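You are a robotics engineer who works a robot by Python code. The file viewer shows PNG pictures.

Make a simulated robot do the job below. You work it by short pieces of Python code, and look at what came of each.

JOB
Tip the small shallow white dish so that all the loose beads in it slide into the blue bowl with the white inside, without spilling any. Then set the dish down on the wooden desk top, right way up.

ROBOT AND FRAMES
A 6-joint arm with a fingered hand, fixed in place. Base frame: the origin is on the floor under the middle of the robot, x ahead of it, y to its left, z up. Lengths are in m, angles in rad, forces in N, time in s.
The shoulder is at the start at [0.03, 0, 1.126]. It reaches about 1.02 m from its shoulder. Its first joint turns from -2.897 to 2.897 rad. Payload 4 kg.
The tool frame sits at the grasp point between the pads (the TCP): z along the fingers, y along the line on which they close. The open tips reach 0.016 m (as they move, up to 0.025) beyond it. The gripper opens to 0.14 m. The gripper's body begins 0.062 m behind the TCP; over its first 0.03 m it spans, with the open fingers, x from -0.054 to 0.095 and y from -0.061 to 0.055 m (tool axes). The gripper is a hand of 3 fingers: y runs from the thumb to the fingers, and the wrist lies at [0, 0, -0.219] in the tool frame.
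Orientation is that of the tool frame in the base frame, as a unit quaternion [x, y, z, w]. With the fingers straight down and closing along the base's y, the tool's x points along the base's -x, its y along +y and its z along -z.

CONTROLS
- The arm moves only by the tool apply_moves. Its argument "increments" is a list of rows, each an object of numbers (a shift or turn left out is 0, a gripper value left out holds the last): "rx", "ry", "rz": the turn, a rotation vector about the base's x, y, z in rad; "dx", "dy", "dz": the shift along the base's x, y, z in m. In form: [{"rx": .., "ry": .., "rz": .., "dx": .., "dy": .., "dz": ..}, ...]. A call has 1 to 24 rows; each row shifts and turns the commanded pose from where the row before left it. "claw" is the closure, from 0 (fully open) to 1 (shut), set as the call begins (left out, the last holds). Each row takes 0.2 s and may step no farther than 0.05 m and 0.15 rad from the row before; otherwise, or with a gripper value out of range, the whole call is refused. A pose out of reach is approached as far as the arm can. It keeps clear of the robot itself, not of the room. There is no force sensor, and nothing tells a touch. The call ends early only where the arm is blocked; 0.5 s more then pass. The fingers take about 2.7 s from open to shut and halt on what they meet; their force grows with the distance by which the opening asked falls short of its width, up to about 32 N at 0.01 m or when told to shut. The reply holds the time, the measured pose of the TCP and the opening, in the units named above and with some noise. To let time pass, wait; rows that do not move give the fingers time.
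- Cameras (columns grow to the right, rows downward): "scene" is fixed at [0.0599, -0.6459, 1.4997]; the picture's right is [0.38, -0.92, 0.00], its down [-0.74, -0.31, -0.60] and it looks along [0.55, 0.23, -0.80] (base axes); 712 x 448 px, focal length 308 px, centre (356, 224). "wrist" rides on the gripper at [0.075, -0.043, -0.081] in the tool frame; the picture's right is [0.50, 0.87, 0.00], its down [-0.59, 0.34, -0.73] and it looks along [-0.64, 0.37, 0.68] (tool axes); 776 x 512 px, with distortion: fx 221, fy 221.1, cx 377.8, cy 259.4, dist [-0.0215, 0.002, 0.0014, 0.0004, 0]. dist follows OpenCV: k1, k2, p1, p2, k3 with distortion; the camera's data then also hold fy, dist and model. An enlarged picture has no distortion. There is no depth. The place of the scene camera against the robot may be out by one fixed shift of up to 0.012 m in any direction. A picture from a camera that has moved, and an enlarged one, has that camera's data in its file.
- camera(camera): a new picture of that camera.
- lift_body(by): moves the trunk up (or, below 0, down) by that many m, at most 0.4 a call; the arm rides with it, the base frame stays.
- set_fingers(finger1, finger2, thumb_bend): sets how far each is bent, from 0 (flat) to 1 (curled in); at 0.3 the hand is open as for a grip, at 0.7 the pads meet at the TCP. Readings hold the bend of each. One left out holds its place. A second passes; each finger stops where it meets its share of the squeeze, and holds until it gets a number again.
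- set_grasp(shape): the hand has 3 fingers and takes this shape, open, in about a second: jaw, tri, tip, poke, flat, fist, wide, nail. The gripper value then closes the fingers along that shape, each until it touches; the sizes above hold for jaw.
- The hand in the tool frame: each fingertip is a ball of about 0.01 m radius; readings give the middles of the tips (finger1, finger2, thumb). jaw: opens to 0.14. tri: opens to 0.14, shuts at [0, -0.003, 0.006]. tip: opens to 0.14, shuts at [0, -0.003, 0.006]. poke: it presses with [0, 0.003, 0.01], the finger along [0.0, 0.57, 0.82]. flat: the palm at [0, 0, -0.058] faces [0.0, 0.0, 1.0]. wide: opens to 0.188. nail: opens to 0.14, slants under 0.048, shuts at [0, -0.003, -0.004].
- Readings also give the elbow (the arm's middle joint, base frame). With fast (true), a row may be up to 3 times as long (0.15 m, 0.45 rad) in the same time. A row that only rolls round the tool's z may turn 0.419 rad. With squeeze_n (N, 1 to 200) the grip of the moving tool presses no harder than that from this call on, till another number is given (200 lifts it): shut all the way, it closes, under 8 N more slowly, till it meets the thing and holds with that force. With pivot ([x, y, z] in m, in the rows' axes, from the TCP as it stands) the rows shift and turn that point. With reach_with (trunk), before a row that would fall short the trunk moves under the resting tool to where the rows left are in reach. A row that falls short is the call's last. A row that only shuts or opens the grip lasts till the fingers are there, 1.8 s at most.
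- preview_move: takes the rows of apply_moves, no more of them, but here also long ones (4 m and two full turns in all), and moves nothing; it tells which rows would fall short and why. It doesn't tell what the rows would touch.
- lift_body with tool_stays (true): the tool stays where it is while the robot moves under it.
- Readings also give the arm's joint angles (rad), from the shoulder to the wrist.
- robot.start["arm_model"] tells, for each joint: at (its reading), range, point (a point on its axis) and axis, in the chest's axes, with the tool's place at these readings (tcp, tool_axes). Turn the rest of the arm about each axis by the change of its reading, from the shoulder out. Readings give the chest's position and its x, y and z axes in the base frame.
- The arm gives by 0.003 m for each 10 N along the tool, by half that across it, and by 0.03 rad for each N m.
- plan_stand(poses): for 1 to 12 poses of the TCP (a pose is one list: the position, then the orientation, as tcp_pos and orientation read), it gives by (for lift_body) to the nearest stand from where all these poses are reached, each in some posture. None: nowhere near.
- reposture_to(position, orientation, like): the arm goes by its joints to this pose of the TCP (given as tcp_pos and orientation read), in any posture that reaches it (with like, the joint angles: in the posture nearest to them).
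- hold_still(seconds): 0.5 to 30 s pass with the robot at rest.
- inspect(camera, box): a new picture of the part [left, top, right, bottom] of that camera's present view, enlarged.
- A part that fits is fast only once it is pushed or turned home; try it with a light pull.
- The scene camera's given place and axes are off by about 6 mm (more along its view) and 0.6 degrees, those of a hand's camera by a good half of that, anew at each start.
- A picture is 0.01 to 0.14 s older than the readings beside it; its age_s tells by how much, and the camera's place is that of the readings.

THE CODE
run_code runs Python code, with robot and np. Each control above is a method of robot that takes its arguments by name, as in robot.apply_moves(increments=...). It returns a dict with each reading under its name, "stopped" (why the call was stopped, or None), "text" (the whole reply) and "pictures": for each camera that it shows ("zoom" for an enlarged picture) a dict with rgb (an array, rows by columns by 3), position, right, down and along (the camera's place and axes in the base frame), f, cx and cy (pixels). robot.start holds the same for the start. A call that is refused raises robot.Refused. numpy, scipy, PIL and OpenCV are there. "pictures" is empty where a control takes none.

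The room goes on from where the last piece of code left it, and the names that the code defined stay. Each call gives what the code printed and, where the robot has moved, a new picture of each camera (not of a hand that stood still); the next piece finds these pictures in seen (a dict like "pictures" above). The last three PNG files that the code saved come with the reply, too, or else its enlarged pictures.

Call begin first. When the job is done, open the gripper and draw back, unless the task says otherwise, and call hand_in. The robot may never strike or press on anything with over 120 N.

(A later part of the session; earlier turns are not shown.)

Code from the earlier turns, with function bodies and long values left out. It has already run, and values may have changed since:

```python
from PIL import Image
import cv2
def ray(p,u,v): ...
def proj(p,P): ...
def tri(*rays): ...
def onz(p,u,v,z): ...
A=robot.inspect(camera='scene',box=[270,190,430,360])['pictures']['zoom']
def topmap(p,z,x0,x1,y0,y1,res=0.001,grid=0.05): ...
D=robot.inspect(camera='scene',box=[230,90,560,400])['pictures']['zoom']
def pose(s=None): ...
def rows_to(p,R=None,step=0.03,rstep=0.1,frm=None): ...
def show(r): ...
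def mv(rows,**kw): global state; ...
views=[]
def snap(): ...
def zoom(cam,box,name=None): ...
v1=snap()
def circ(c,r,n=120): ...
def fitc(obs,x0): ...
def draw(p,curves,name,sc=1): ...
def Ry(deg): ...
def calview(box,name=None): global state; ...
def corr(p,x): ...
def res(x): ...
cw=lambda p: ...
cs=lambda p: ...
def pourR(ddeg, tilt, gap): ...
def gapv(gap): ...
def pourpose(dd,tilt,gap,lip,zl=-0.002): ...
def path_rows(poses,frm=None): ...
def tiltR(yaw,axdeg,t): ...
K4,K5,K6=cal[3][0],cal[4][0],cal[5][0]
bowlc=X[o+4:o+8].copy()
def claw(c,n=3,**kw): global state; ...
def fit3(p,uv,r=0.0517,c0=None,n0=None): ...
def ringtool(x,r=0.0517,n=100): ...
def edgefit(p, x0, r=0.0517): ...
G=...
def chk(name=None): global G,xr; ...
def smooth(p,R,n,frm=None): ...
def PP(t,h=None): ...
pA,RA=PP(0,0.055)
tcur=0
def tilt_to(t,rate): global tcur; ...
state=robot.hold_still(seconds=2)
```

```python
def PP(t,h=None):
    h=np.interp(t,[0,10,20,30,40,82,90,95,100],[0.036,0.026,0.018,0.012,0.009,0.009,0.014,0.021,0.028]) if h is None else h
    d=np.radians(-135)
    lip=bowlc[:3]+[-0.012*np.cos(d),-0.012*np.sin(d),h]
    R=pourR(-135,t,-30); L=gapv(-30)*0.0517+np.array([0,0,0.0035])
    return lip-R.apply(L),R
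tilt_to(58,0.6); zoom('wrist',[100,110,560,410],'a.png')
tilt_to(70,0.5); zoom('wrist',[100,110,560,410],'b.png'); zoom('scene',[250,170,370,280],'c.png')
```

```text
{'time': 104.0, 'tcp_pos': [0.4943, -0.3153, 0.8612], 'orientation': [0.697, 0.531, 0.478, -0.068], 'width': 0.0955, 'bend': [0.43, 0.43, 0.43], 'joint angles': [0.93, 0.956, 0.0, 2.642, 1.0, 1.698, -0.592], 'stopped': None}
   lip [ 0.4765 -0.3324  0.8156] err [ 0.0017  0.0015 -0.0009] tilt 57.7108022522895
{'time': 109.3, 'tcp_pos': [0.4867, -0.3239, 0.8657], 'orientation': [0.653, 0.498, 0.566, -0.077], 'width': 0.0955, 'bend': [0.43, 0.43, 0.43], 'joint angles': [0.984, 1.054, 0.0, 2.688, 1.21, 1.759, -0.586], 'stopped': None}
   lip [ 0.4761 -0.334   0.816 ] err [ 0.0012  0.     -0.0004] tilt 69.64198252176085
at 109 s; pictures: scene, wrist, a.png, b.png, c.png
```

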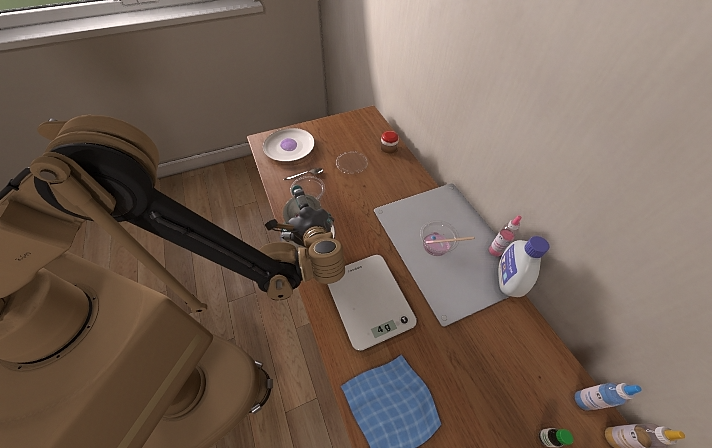

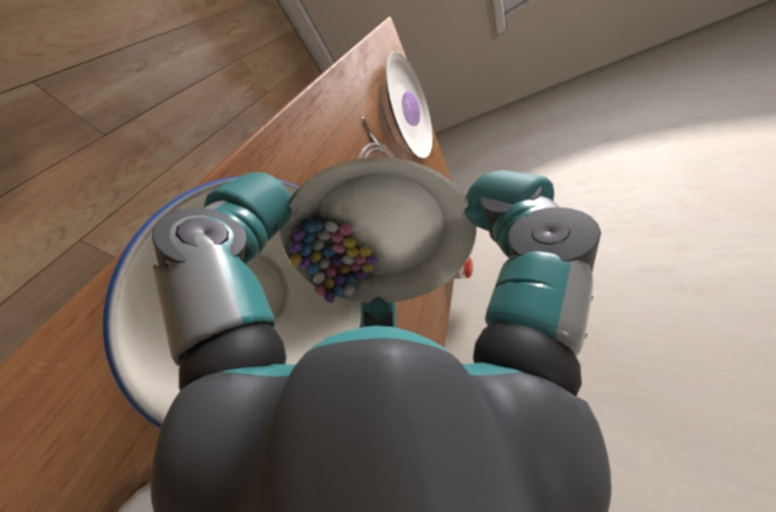

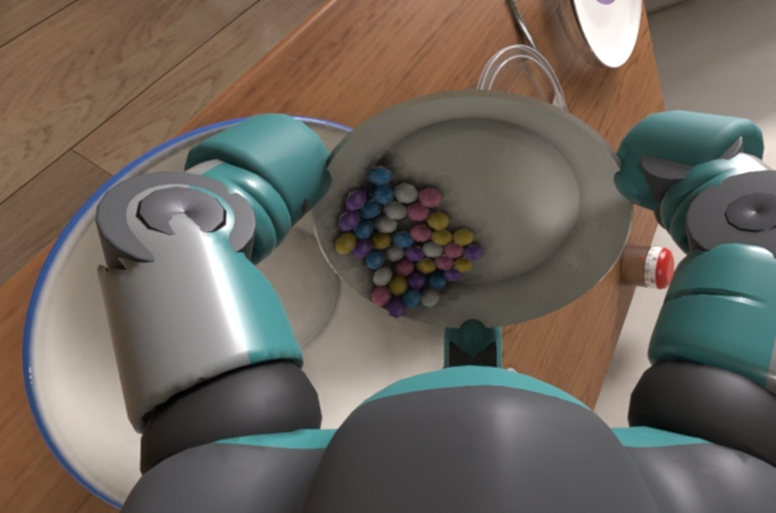

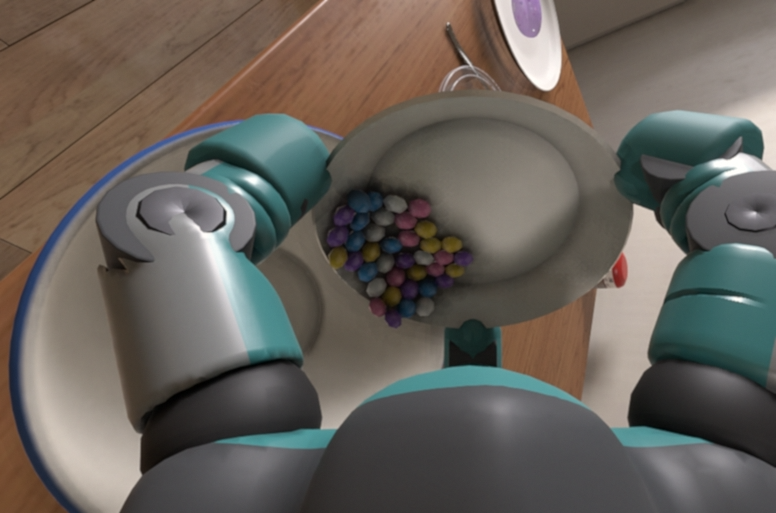

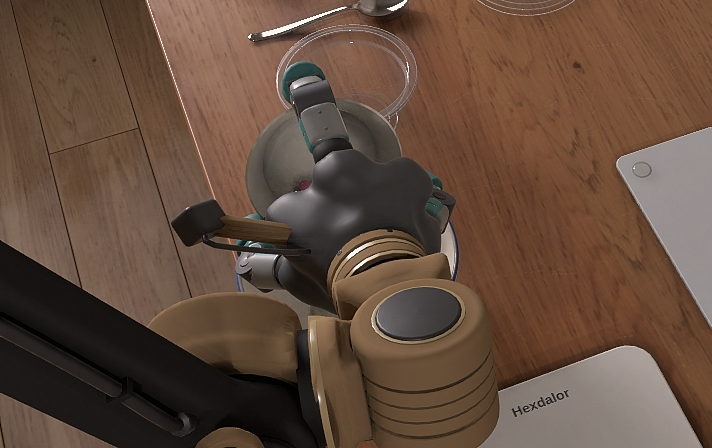

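```python
tilt_to(77,0.35); zoom('wrist',[100,110,560,410],'a.png')
tilt_to(84,0.35); state=robot.hold_still(seconds=1.5); zoom('wrist',[100,110,560,410],'b.png'); zoom('scene',[250,170,370,280],'c.png')
```

```text
{'time': 113.8, 'tcp_pos': [0.4832, -0.3285, 0.8672], 'orientation': [0.623, 0.476, 0.615, -0.083], 'width': 0.0955, 'bend': [0.43, 0.43, 0.43], 'joint angles': [1.007, 1.117, 0.0, 2.717, 1.332, 1.787, -0.572], 'stopped': None}
   lip [ 0.477  -0.3343  0.8161] err [ 0.0021 -0.0002 -0.0003] tilt 76.72455980341071
{'time': 118.3, 'tcp_pos': [0.4787, -0.3321, 0.869], 'orientation': [0.592, 0.453, 0.66, -0.089], 'width': 0.0955, 'bend': [0.43, 0.43, 0.43], 'joint angles': [1.025, 1.18, 0.0, 2.74, 1.456, 1.81, -0.548], 'stopped': None}
   lip [ 0.4769 -0.3336  0.8172] err [ 0.002   0.0006 -0.0004] tilt 83.55539980498152
at 120 s; pictures: scene, wrist, a.png, b.png, c.png
```

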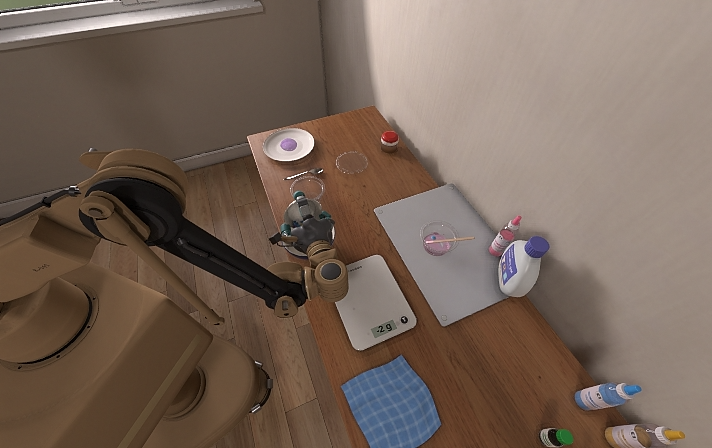

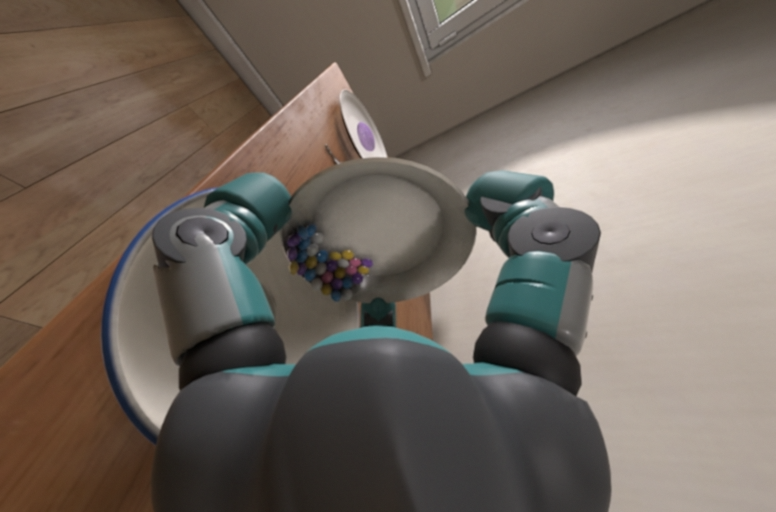

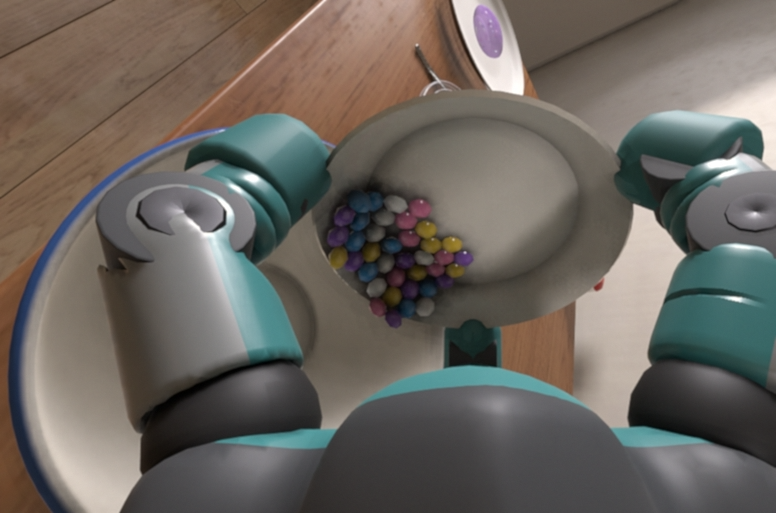

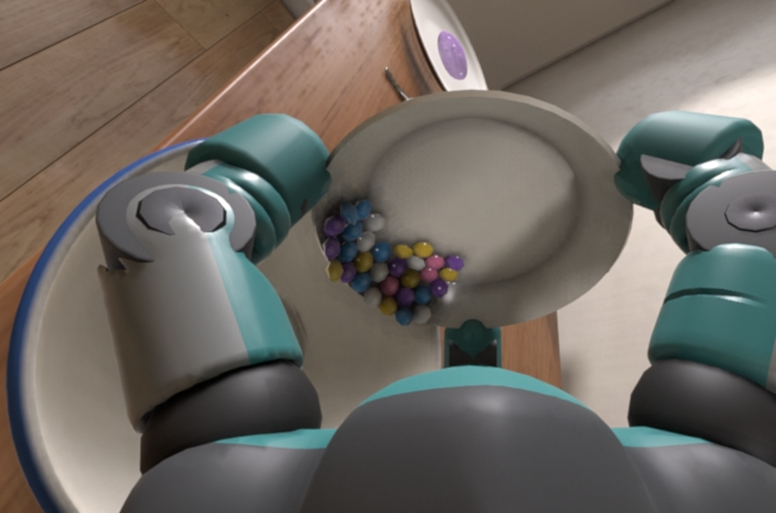

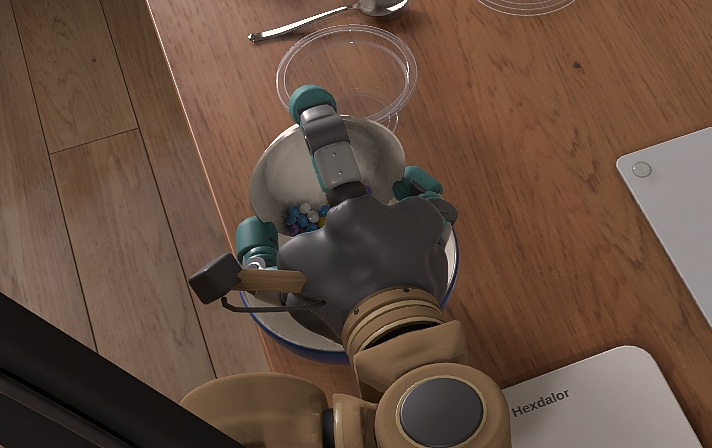

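```python
def PP(t,h=None):
    h=np.interp(t,[0,10,20,30,40,82,90,95,100,110],[0.036,0.026,0.018,0.012,0.009,0.009,0.014,0.021,0.028,0.042]) if h is None else h
    d=np.radians(-135)
    lip=bowlc[:3]+[-0.012*np.cos(d),-0.012*np.sin(d),h]
    R=pourR(-135,t,-30); L=gapv(-30)*0.0517+np.array([0,0,0.0035])
    return lip-R.apply(L),R
print(robot.preview_move(increments=path_rows([PP(t) for t in range(86,111,2)],frm=PP(84)))['text'])
tilt_to(89,0.3); zoom('wrist',[100,110,560,410],'a.png')
tilt_to(93,0.3); state=robot.hold_still(seconds=1.5); zoom('wrist',[100,110,560,410],'b.png'); zoom('scene',[250,170,400,330],'c.png')
```

```text
every row is in reach
fingertips at the last pose, as now bent (base frame): [[0.453, -0.358, 0.952], [0.509, -0.372, 0.871], [0.438, -0.301, 0.871]]
{'time': 123.7, 'tcp_pos': [0.477, -0.3341, 0.8711], 'orientation': [0.569, 0.433, 0.693, -0.094], 'width': 0.0955, 'bend': [0.43, 0.43, 0.43], 'joint angles': [1.033, 1.227, 0.0, 2.754, 1.548, 1.819, -0.522], 'stopped': None}
   lip [ 0.4784 -0.3321  0.8193] err [ 0.0035  0.0018 -0.0014] tilt 88.73036043708454
{'time': 127.0, 'tcp_pos': [0.4722, -0.3388, 0.8775], 'orientation': [0.548, 0.419, 0.718, -0.095], 'width': 0.0955, 'bend': [0.43, 0.43, 0.43], 'joint angles': [1.042, 1.253, 0.0, 2.759, 1.621, 1.827, -0.508], 'stopped': None}
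   lip [ 0.4764 -0.3345  0.826 ] err [ 0.0013 -0.0003  0.0005] tilt 92.78933507768551
at 129 s; pictures: scene, wrist, a.png, b.png, c.png
```

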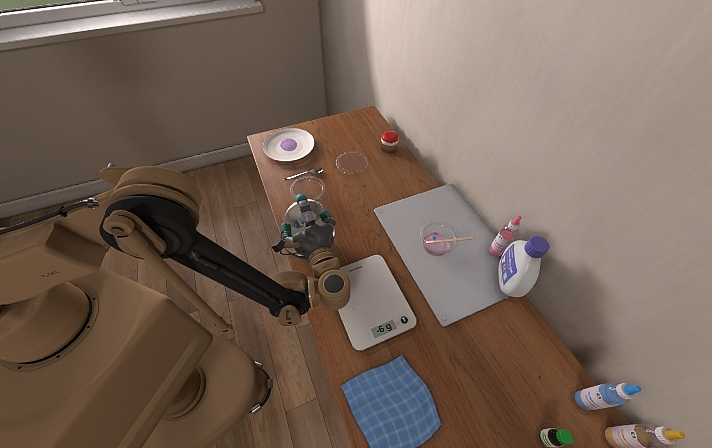

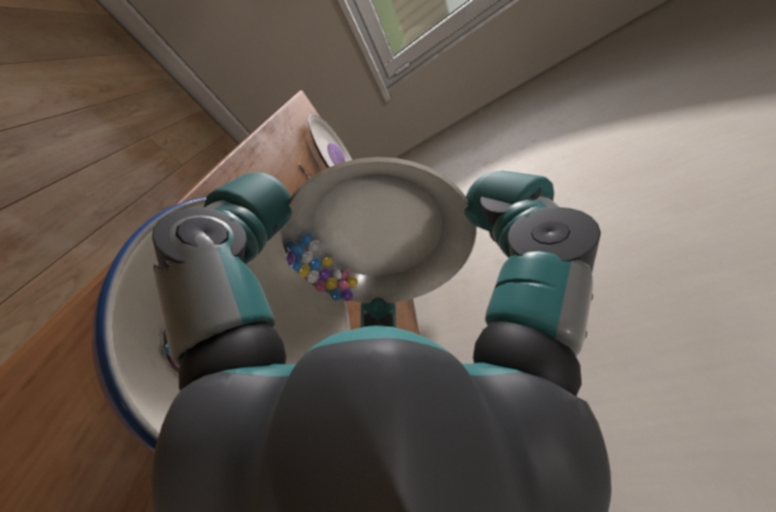

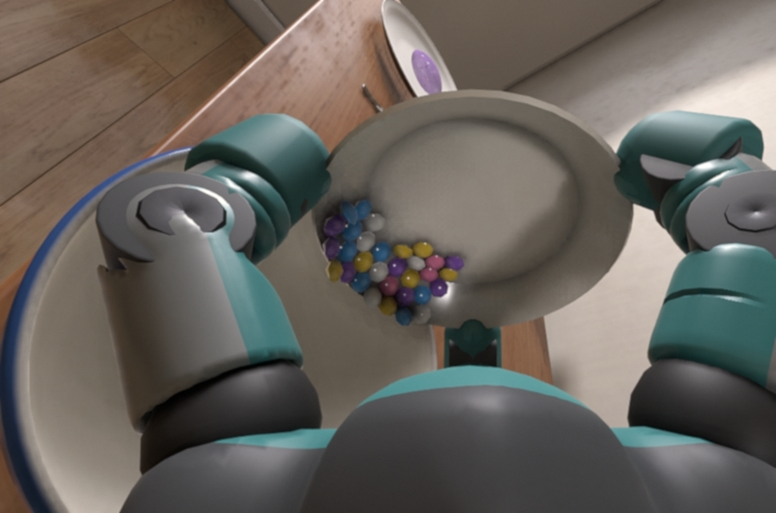

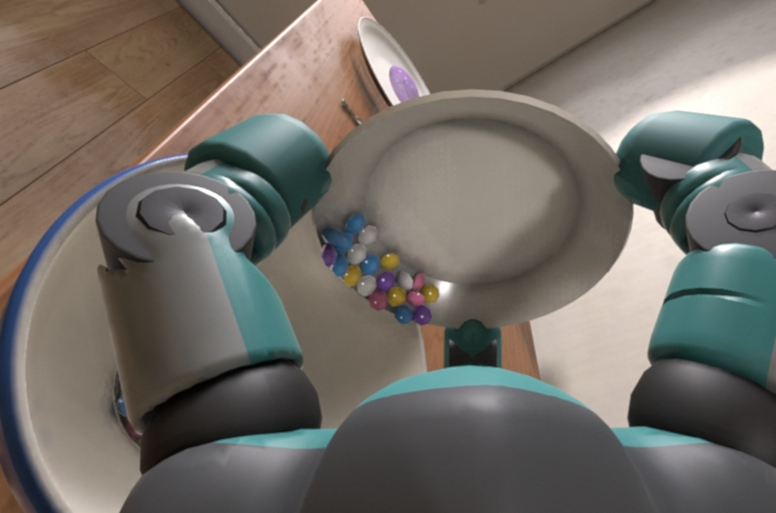

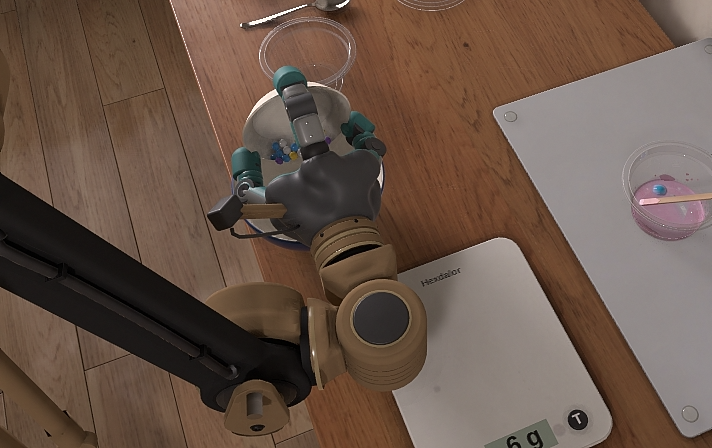

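```python
tilt_to(97,0.25); zoom('wrist',[100,110,560,410],'a.png')
tilt_to(101,0.25); state=robot.hold_still(seconds=1.5); zoom('wrist',[100,110,560,410],'b.png'); zoom('scene',[250,170,400,340],'c.png')
pt,Rt=pose(); print('wrist',pt+Rt.apply([0,0,-0.219]))
```

```text
{'time': 132.5, 'tcp_pos': [0.4707, -0.3408, 0.8822], 'orientation': [0.527, 0.402, 0.742, -0.098], 'width': 0.0955, 'bend': [0.43, 0.43, 0.43], 'joint angles': [1.045, 1.283, 0.0, 2.766, 1.695, 1.831, -0.487], 'stopped': None}
   lip [ 0.4775 -0.3338  0.8313] err [0.0023 0.0002 0.0002] tilt 96.94377723435045
{'time': 136.2, 'tcp_pos': [0.468, -0.344, 0.8864], 'orientation': [0.505, 0.387, 0.765, -0.103], 'width': 0.0955, 'bend': [0.43, 0.43, 0.43], 'joint angles': [1.049, 1.311, 0.0, 2.772, 1.77, 1.831, -0.468], 'stopped': None}
   lip [ 0.4773 -0.3344  0.8363] err [ 0.0021 -0.0005 -0.0004] tilt 101.00648517158673
wrist [ 0.3165 -0.4965  0.8443]
at 138 s; pictures: scene, wrist, a.png, b.png, c.png
```

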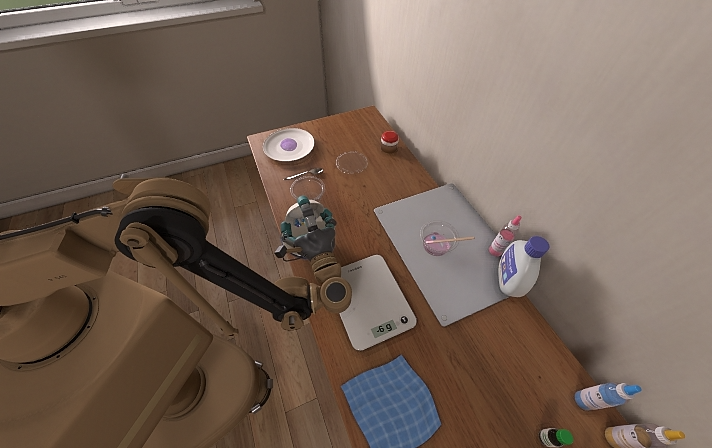

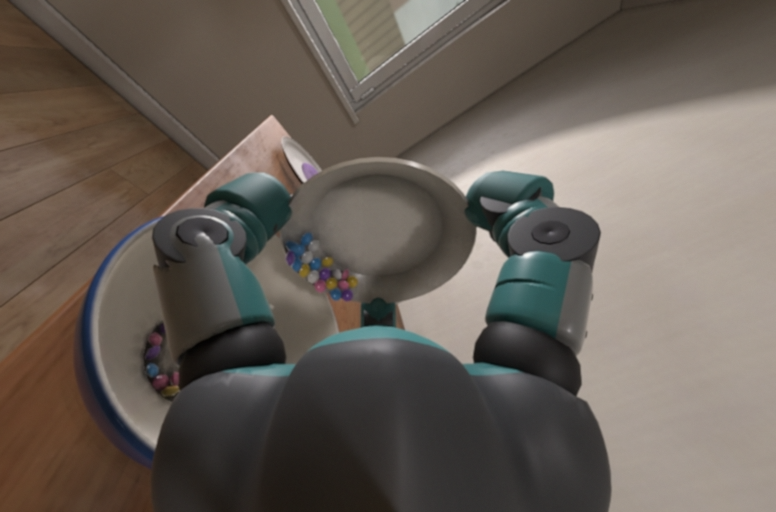

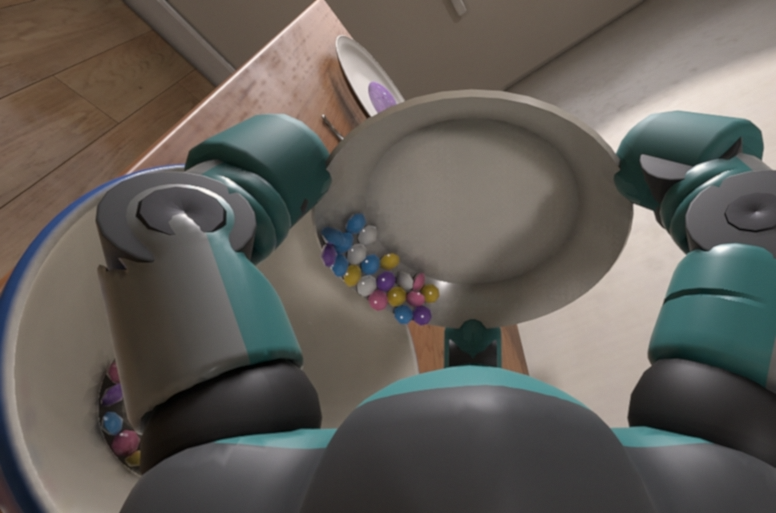

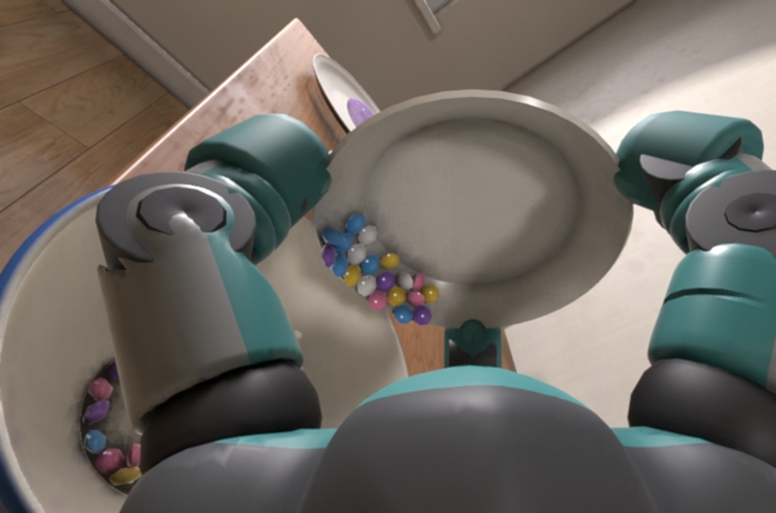

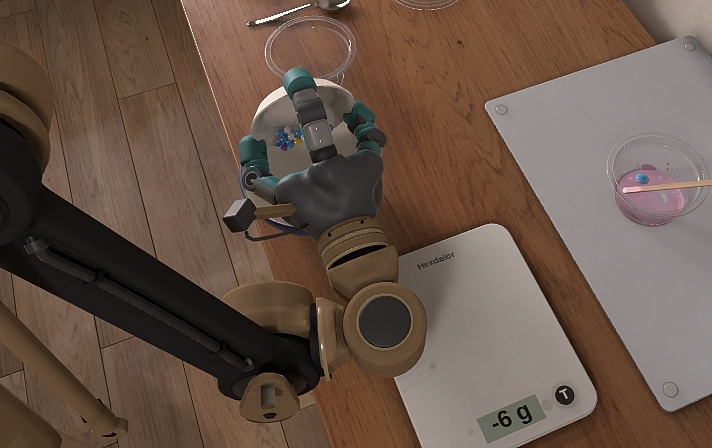

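```python
def PP(t,h=None):
    h=np.interp(t,[0,10,20,30,40,82,90,95,100,101,106,112,120],[0.036,0.026,0.018,0.012,0.009,0.009,0.014,0.021,0.028,0.0294,0.042,0.065,0.095]) if h is None else h
    d=np.radians(-135)
    lip=bowlc[:3]+[-0.012*np.cos(d),-0.012*np.sin(d),h]
    R=pourR(-135,t,-30); L=gapv(-30)*0.0517+np.array([0,0,0.0035])
    return lip-R.apply(L),R
for t in (101,106,112): p,R=PP(t); print(t,p+R.apply([0,0,-0.219]))
tilt_to(106,0.5); state=robot.hold_still(seconds=1.5); zoom('wrist',[100,110,560,410],'b.png'); zoom('scene',[250,170,400,340],'c.png')
```

```text
101 [ 0.3139 -0.4955  0.8451]
106 [ 0.314  -0.4954  0.8377]
112 [ 0.3157 -0.4937  0.8369]
{'time': 140.3, 'tcp_pos': [0.4641, -0.3467, 0.8981], 'orientation': [0.477, 0.367, 0.791, -0.106], 'width': 0.0955, 'bend': [0.43, 0.43, 0.43], 'joint angles': [1.049, 1.326, 0.0, 2.782, 1.859, 1.827, -0.449], 'stopped': None}
   lip [ 0.4764 -0.3342  0.8494] err [ 0.0012 -0.0002  0.    ] tilt 105.95824910481903
at 142 s; pictures: scene, wrist, b.png, c.png
```

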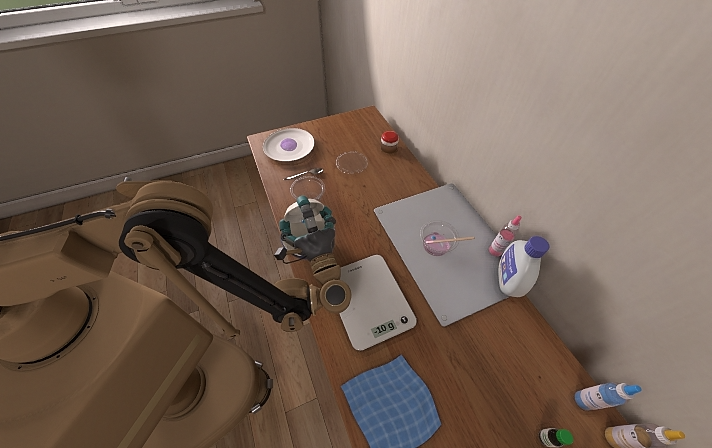

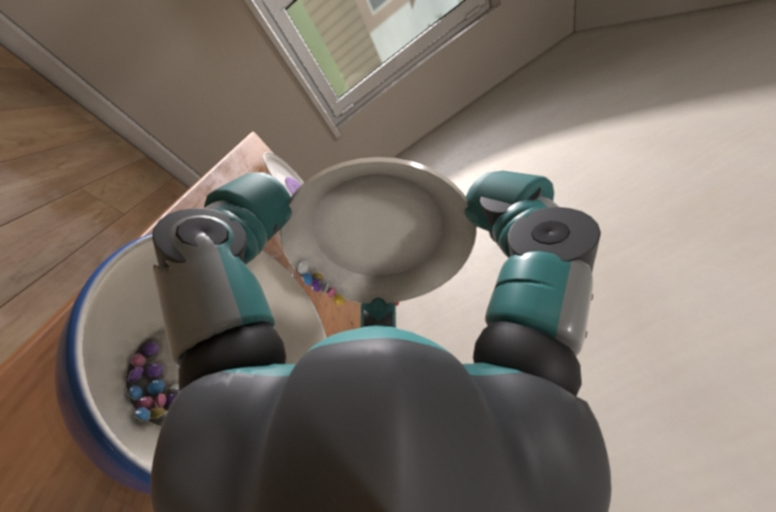

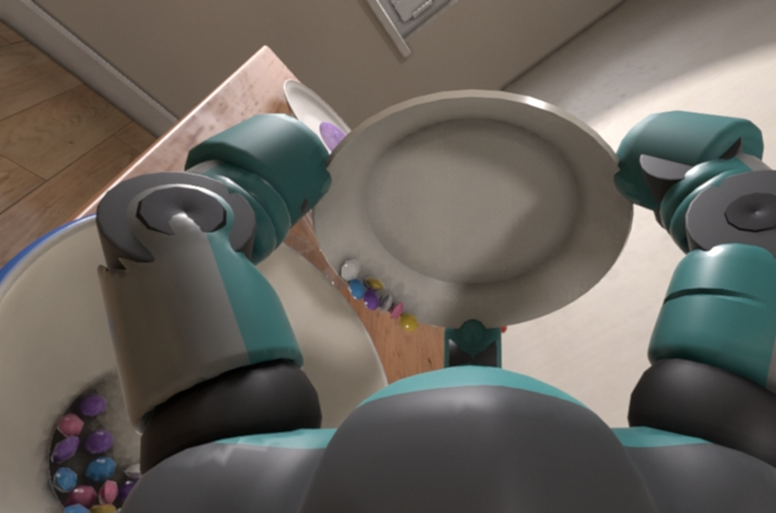

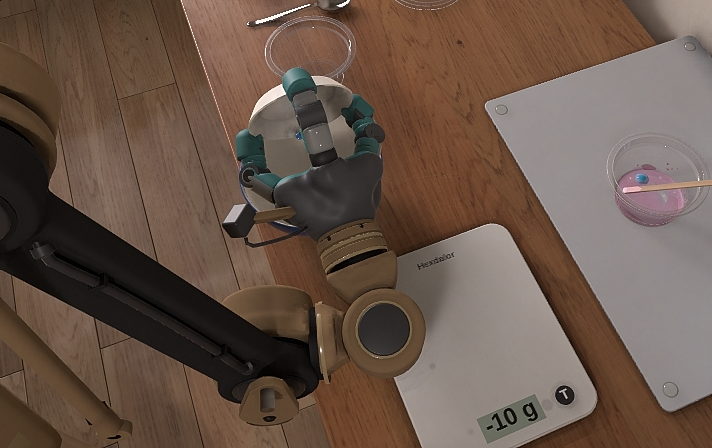

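```python
zoom('wrist',[280,235,370,320],'a.png')
d=np.array([np.cos(np.radians(-135)),np.sin(np.radians(-135)),0])
def shake(a,n):
    seq=[a]+[(-2*a if i%2==0 else 2*a) for i in range(2*n-1)]+[a]
    assert abs(sum(seq))<1e-9
    mv([dict(dx=d[0]*s,dy=d[1]*s) for s in seq])
shake(0.005,4)
state=robot.hold_still(seconds=1); zoom('wrist',[100,110,560,410],'b.png')
```

```text
{'time': 144.4, 'tcp_pos': [0.4633, -0.3465, 0.8989], 'orientation': [0.477, 0.367, 0.791, -0.106], 'width': 0.0955, 'bend': [0.43, 0.43, 0.43], 'joint angles': [1.049, 1.325, 0.0, 2.782, 1.859, 1.826, -0.449], 'stopped': None}
at 145 s; pictures: scene, wrist, a.png, b.png
```

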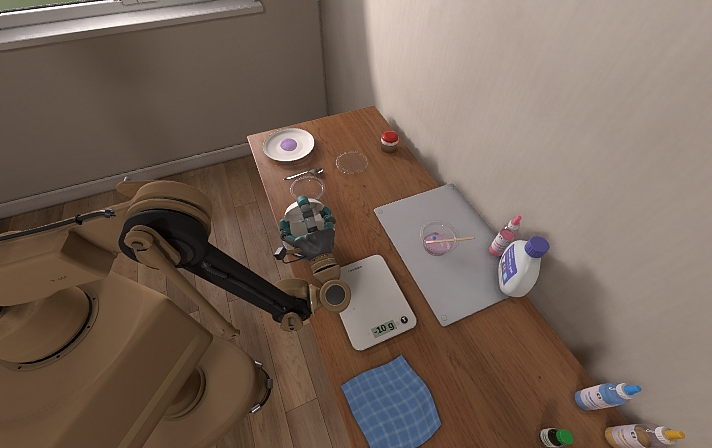

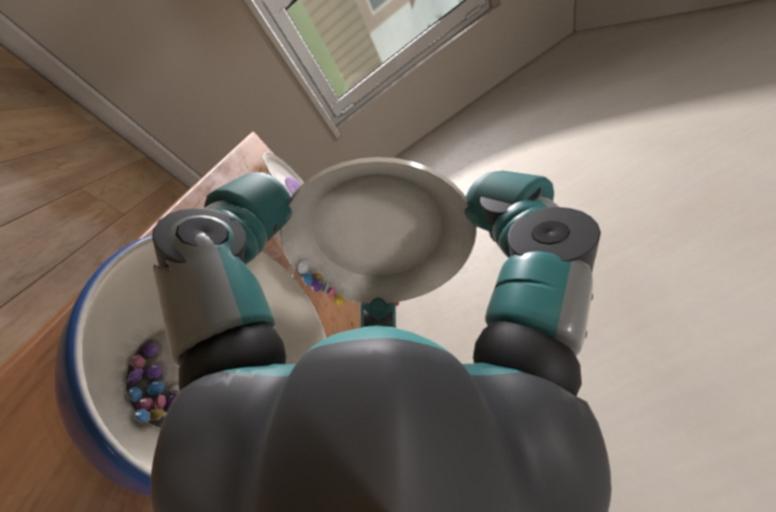

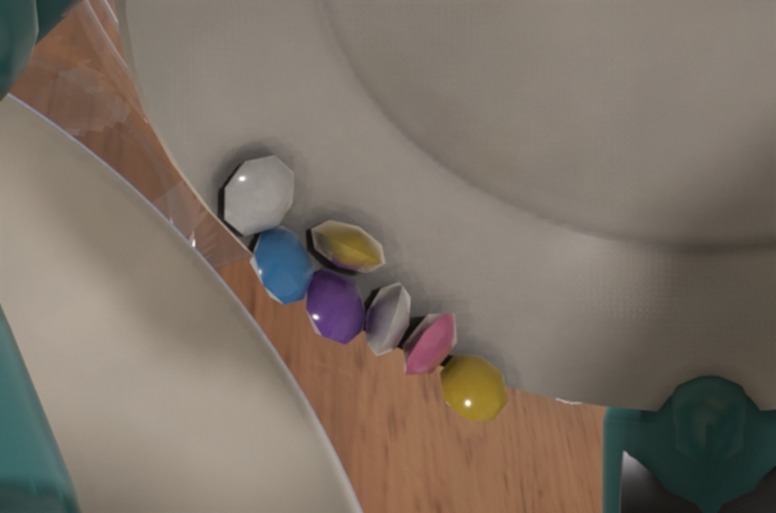

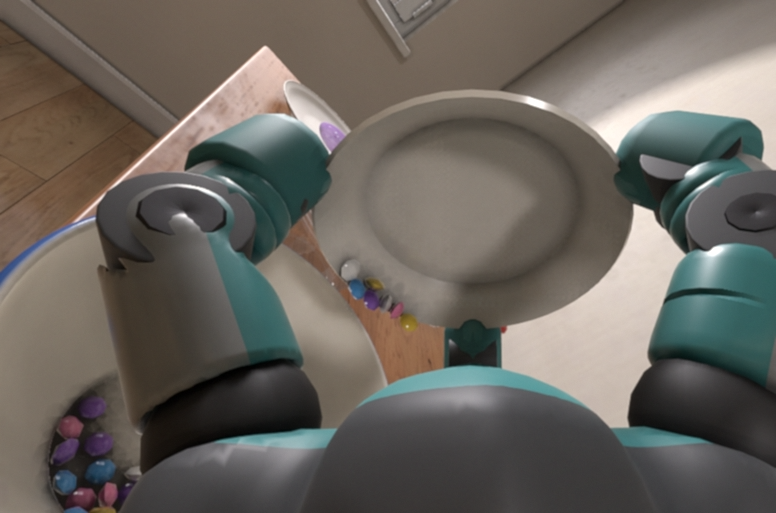

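```python
print(robot.preview_move(increments=path_rows([PP(t) for t in range(108,125,2)],frm=PP(106)))['text'])
tilt_to(113,0.5); state=robot.hold_still(seconds=1.5); zoom('wrist',[60,130,560,460],'b.png'); zoom('scene',[250,170,400,340],'c.png')
```

```text
every row is in reach
fingertips at the last pose, as now bent (base frame): [[0.434, -0.377, 0.994], [0.504, -0.377, 0.922], [0.433, -0.306, 0.922]]
{'time': 148.7, 'tcp_pos': [0.4585, -0.3512, 0.9207], 'orientation': [0.441, 0.336, 0.824, -0.11], 'width': 0.0955, 'bend': [0.43, 0.43, 0.43], 'joint angles': [1.045, 1.328, 0.0, 2.786, 1.977, 1.81, -0.417], 'stopped': None}
   lip [ 0.4747 -0.3347  0.8743] err [-0.0003 -0.0006 -0.0016] tilt 112.59988701018816
at 150 s; pictures: scene, wrist, b.png, c.png
```

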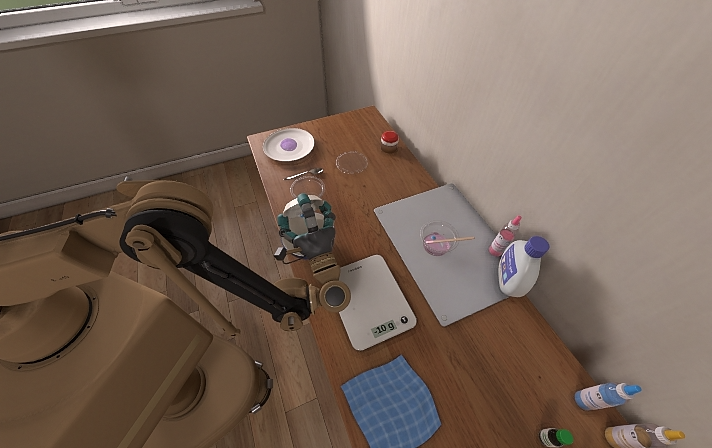

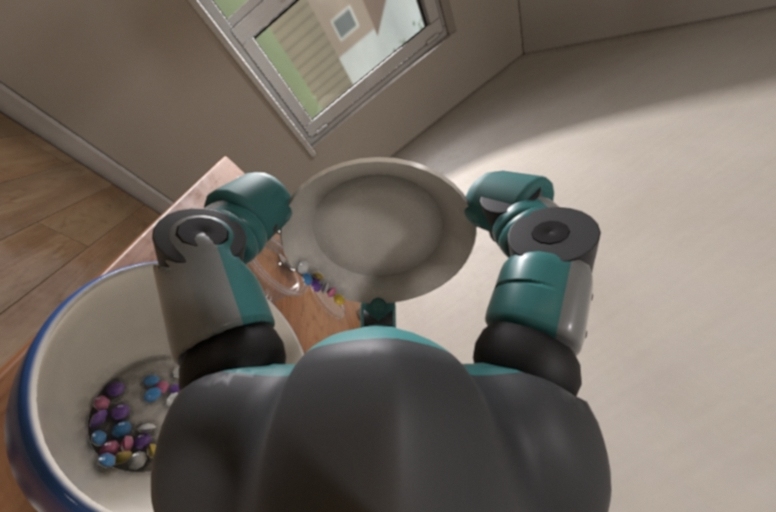

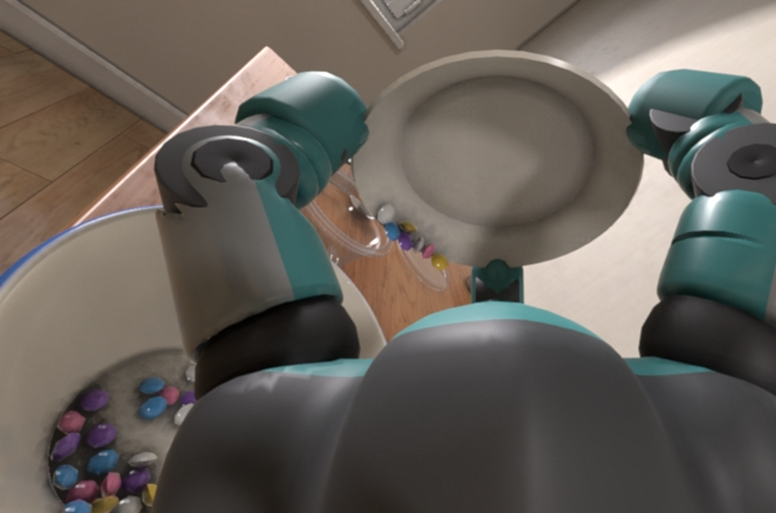

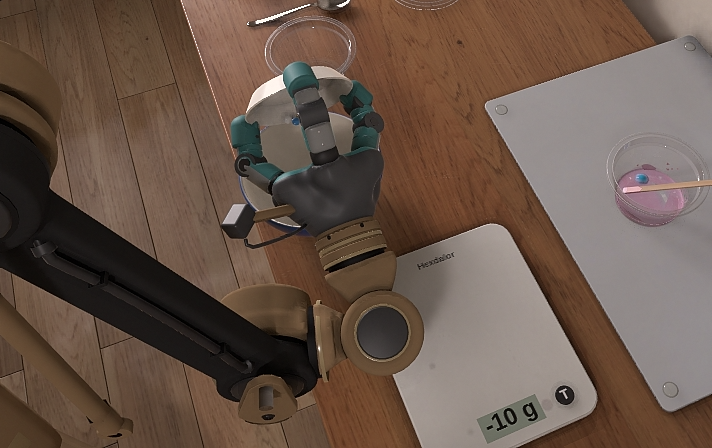

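```python
tilt_to(116,0.4); state=robot.hold_still(seconds=1.0); zoom('wrist',[60,130,560,460],'a.png')
tilt_to(119,0.4); state=robot.hold_still(seconds=1.5); zoom('wrist',[60,130,560,460],'b.png'); zoom('scene',[250,170,400,340],'c.png')
```

```text
{'time': 152.3, 'tcp_pos': [0.4571, -0.3528, 0.9312], 'orientation': [0.422, 0.323, 0.839, -0.113], 'width': 0.0955, 'bend': [0.43, 0.43, 0.43], 'joint angles': [1.042, 1.328, 0.0, 2.787, 2.035, 1.803, -0.407], 'stopped': None}
   lip [ 0.475  -0.3345  0.8862] err [ 0.     -0.0005 -0.0011] tilt 115.76409986297145
{'time': 155.4, 'tcp_pos': [0.456, -0.3554, 0.9403], 'orientation': [0.404, 0.308, 0.854, -0.116], 'width': 0.0955, 'bend': [0.43, 0.43, 0.43], 'joint angles': [1.037, 1.333, 0.0, 2.789, 2.089, 1.789, -0.393], 'stopped': None}
   lip [ 0.4756 -0.3352  0.8968] err [ 0.0006 -0.0014 -0.0018] tilt 118.96527104581328
at 157 s; pictures: scene, wrist, a.png, b.png, c.png
```

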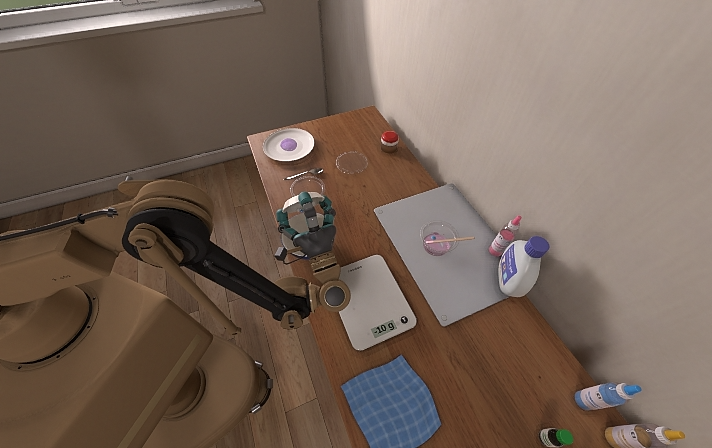

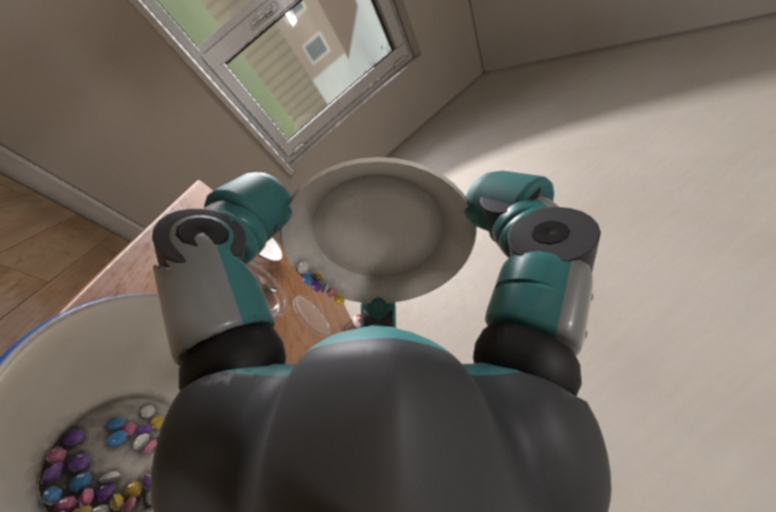

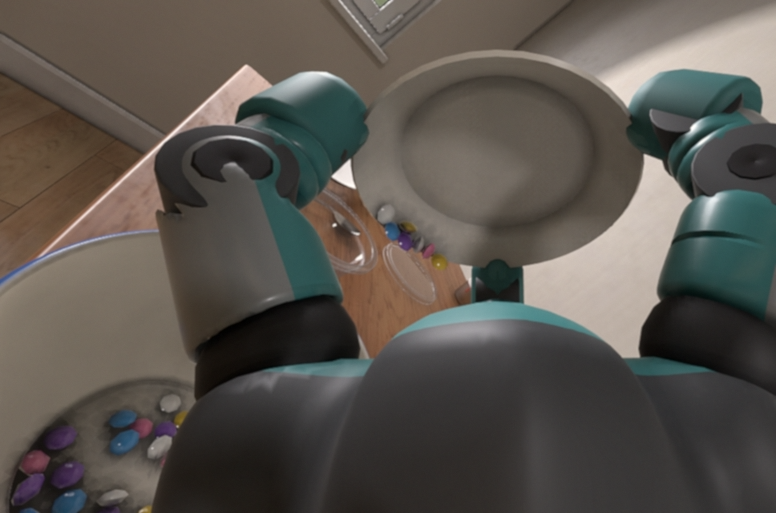

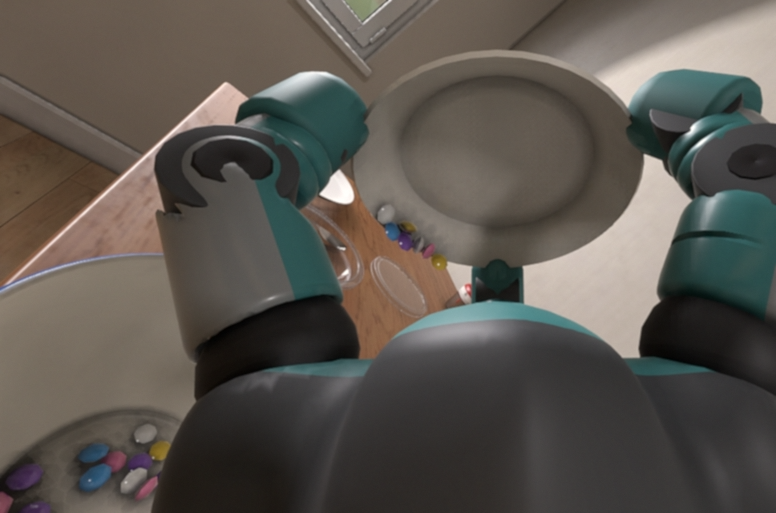

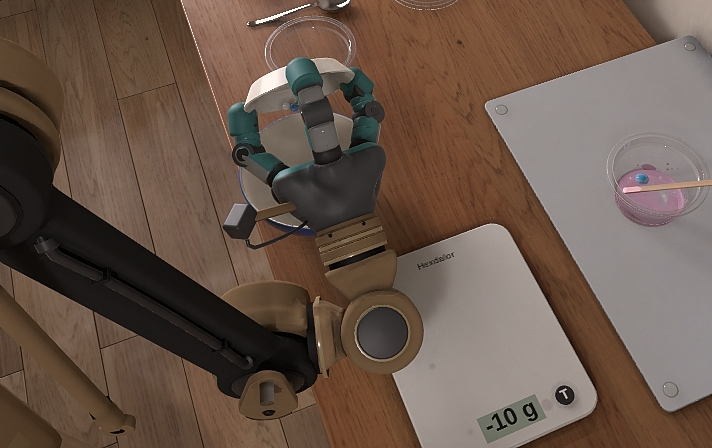

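```python
shake(0.012,4)
state=robot.hold_still(seconds=1); zoom('wrist',[60,130,560,460],'b.png'); zoom('wrist',[280,235,370,320],'a.png')
```

```text
{'time': 159.2, 'tcp_pos': [0.4571, -0.3531, 0.9409], 'orientation': [0.405, 0.308, 0.853, -0.116], 'width': 0.0954, 'bend': [0.43, 0.43, 0.43], 'joint angles': [1.035, 1.332, 0.0, 2.794, 2.089, 1.787, -0.393], 'stopped': None}
at 160 s; pictures: scene, wrist, b.png, a.png
```

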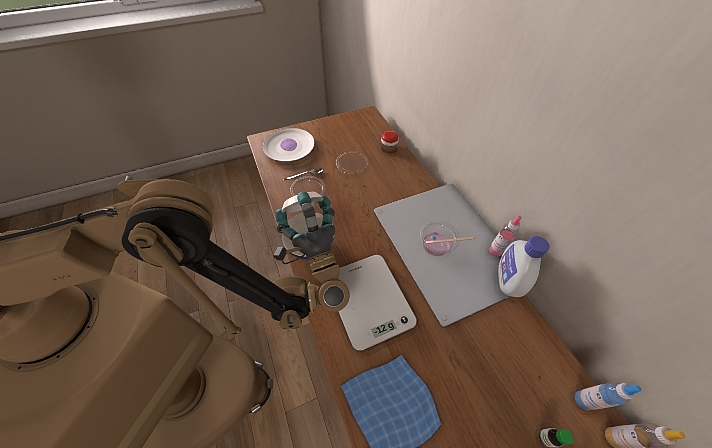

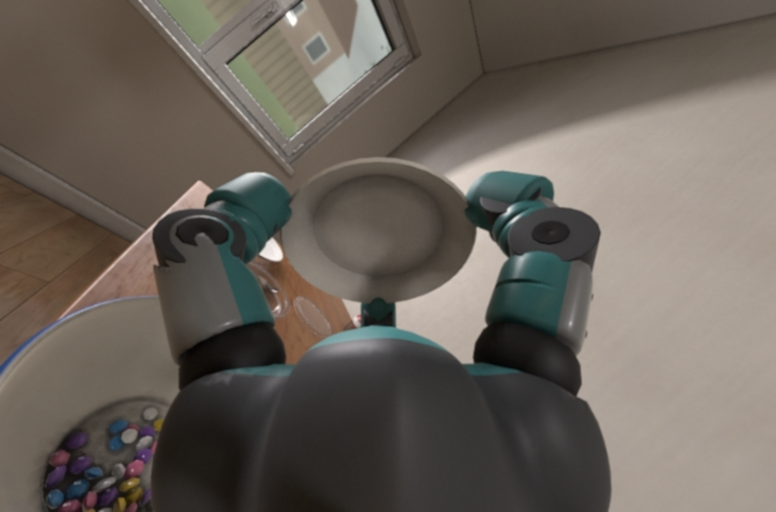

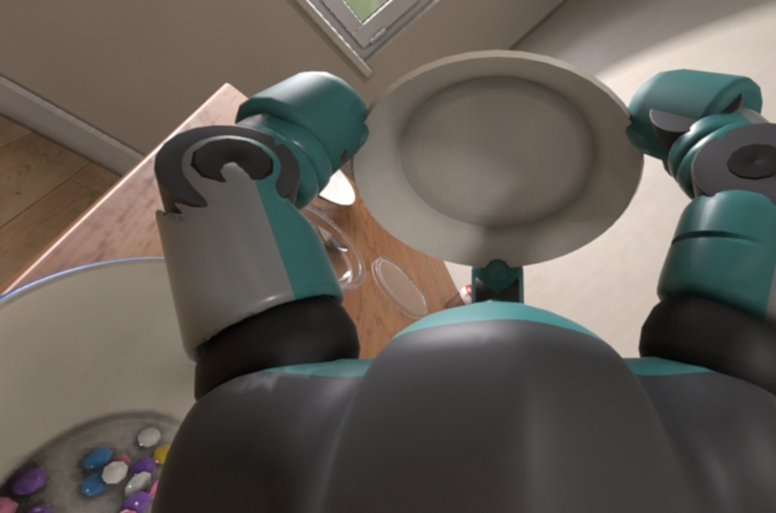

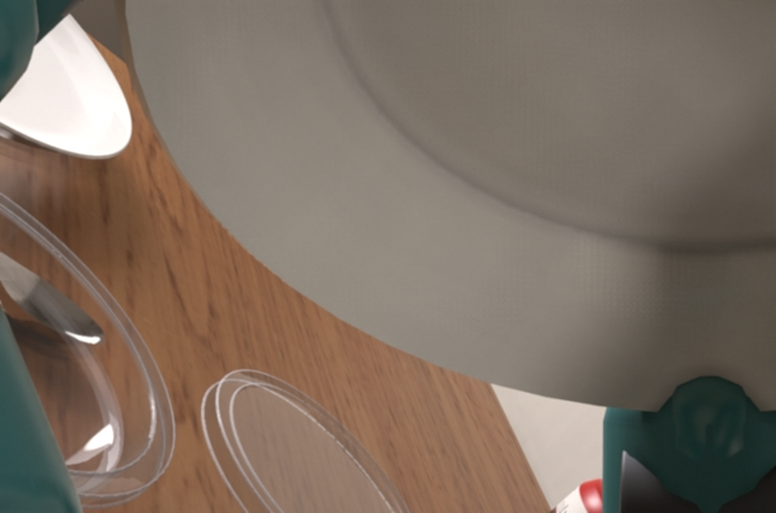

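```python
ts=np.linspace(119,0,41)[1:]
hh=lambda t: float(np.interp(t,[0,90,119],[0.06,0.05,0.0913]))
mv(path_rows([PP(t,hh(t)) for t in ts],frm=PP(119)))
pB,RB=PP(0,0.06)
spot=np.array([0.575,-0.42])
pC=np.array([spot[0],spot[1],0.875])
mv(smooth(pC,RB,12,frm=(pB,RB)))
chk()
zoom('scene',[280,215,340,265],'a.png'); zoom('wrist',[250,0,600,200],'b.png')
```

```text
{'time': 169.4, 'tcp_pos': [0.5128, -0.2963, 0.869], 'orientation': [0.795, 0.606, 0.0, -0.002], 'width': 0.0953, 'bend': [0.43, 0.43, 0.43], 'joint angles': [0.552, 0.721, 0.0, 2.403, 0.0, 1.574, -0.283], 'stopped': None}
{'time': 172.3, 'tcp_pos': [0.5758, -0.4202, 0.8742], 'orientation': [0.795, 0.606, 0.001, -0.003], 'width': 0.0953, 'bend': [0.43, 0.43, 0.43], 'joint angles': [0.656, 0.977, 0.0, 2.115, 0.002, 1.574, -0.387], 'stopped': None}
   dish in tool [ 0.0004  0.0006  0.0031 -0.0035 -0.0106] 54 0.028 width 0.0953
at 172 s; pictures: scene, wrist, a.png, b.png
```

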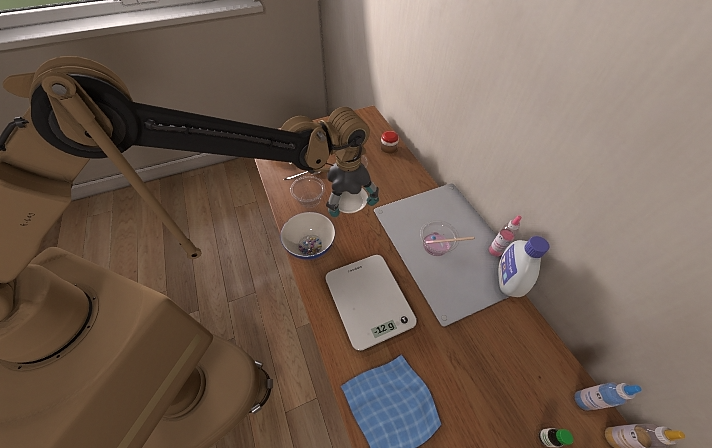

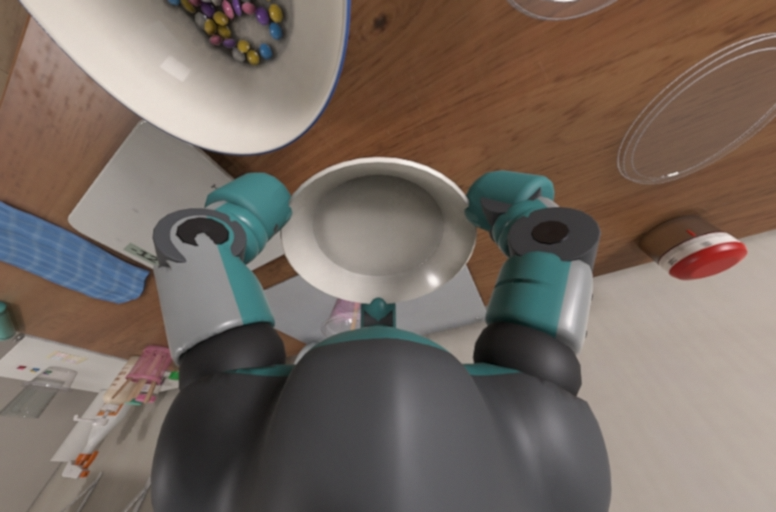

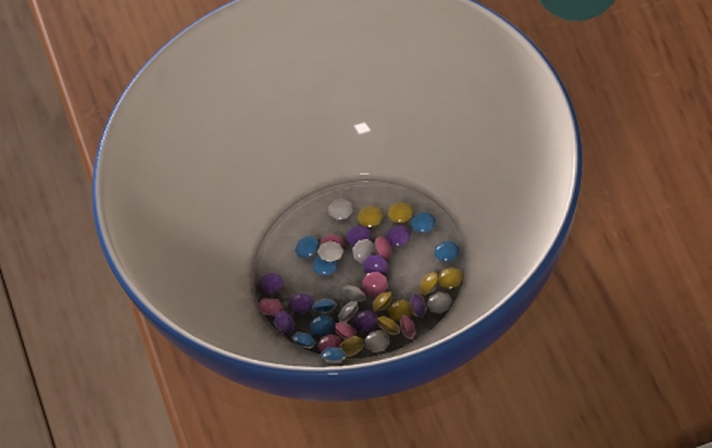

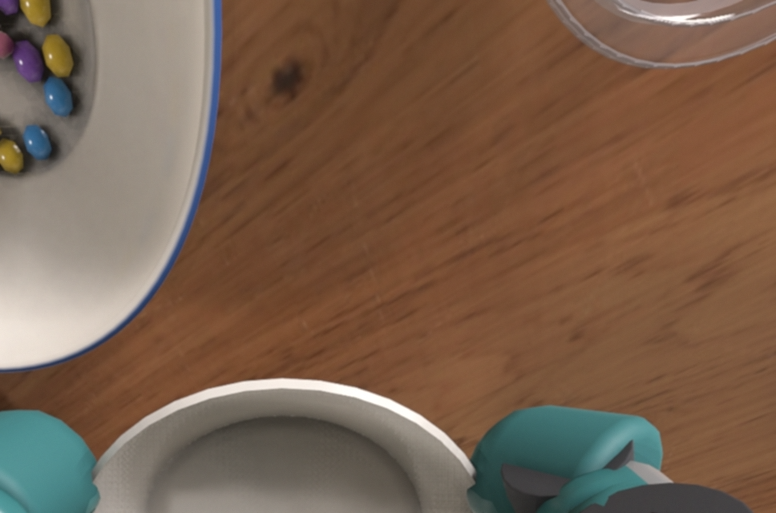

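```python
Kz=zoom('wrist',[250,0,600,200])
print('knot',tri(ray(cw(Kz),287,78),ray(cw(K4),443,305)))
print('mat dot',tri(ray(cw(K4),488,474),ray(cs(A),435,57),ray(cw(views[1]),137,263) if False else ray(cw(v1),333,286)))
im=topmap(cs(D),0.739,0.3,0.85,-0.7,-0.1,res=0.0008)
def mk(c,r,col): cv2.circle(im,(int((-0.1-c[1])/0.0008),int((0.85-c[0])/0.0008)),int(r/0.0008),col,1)
mk(bowlc,0.075,(255,255,0)); spot=np.array([0.595,-0.405]); mk(spot,0.052,(255,255,255)); mk(spot,0.088,(255,0,0))
cup,_=fitc([(cw(K5),[(315,295),(403,305),(352,239),(368,360)]),(cw(views[0]),[(357,260),(407,259),(381,243),(381,277)]),(cw(K4),[(534,280),(720,101),(600,352)])],[0.61,-0.25,0.79,0.055]); print('cup',cup); mk(cup,cup[3],(0,255,255))
Image.fromarray(im).save('a.png')
```

```text
knot (array([ 0.5555, -0.3331,  0.741 ]), [np.float64(0.0003186610836399351), np.float64(0.00031866108363994965)])
mat dot (array([ 0.6614, -0.4868,  0.7462]), [np.float64(0.0013157636805583117), np.float64(0.0006971037188933306), np.float64(0.0014206662246801936)])
cup [ 0.6229 -0.2585  0.797   0.0533]
at 172 s; pictures: a.png
```

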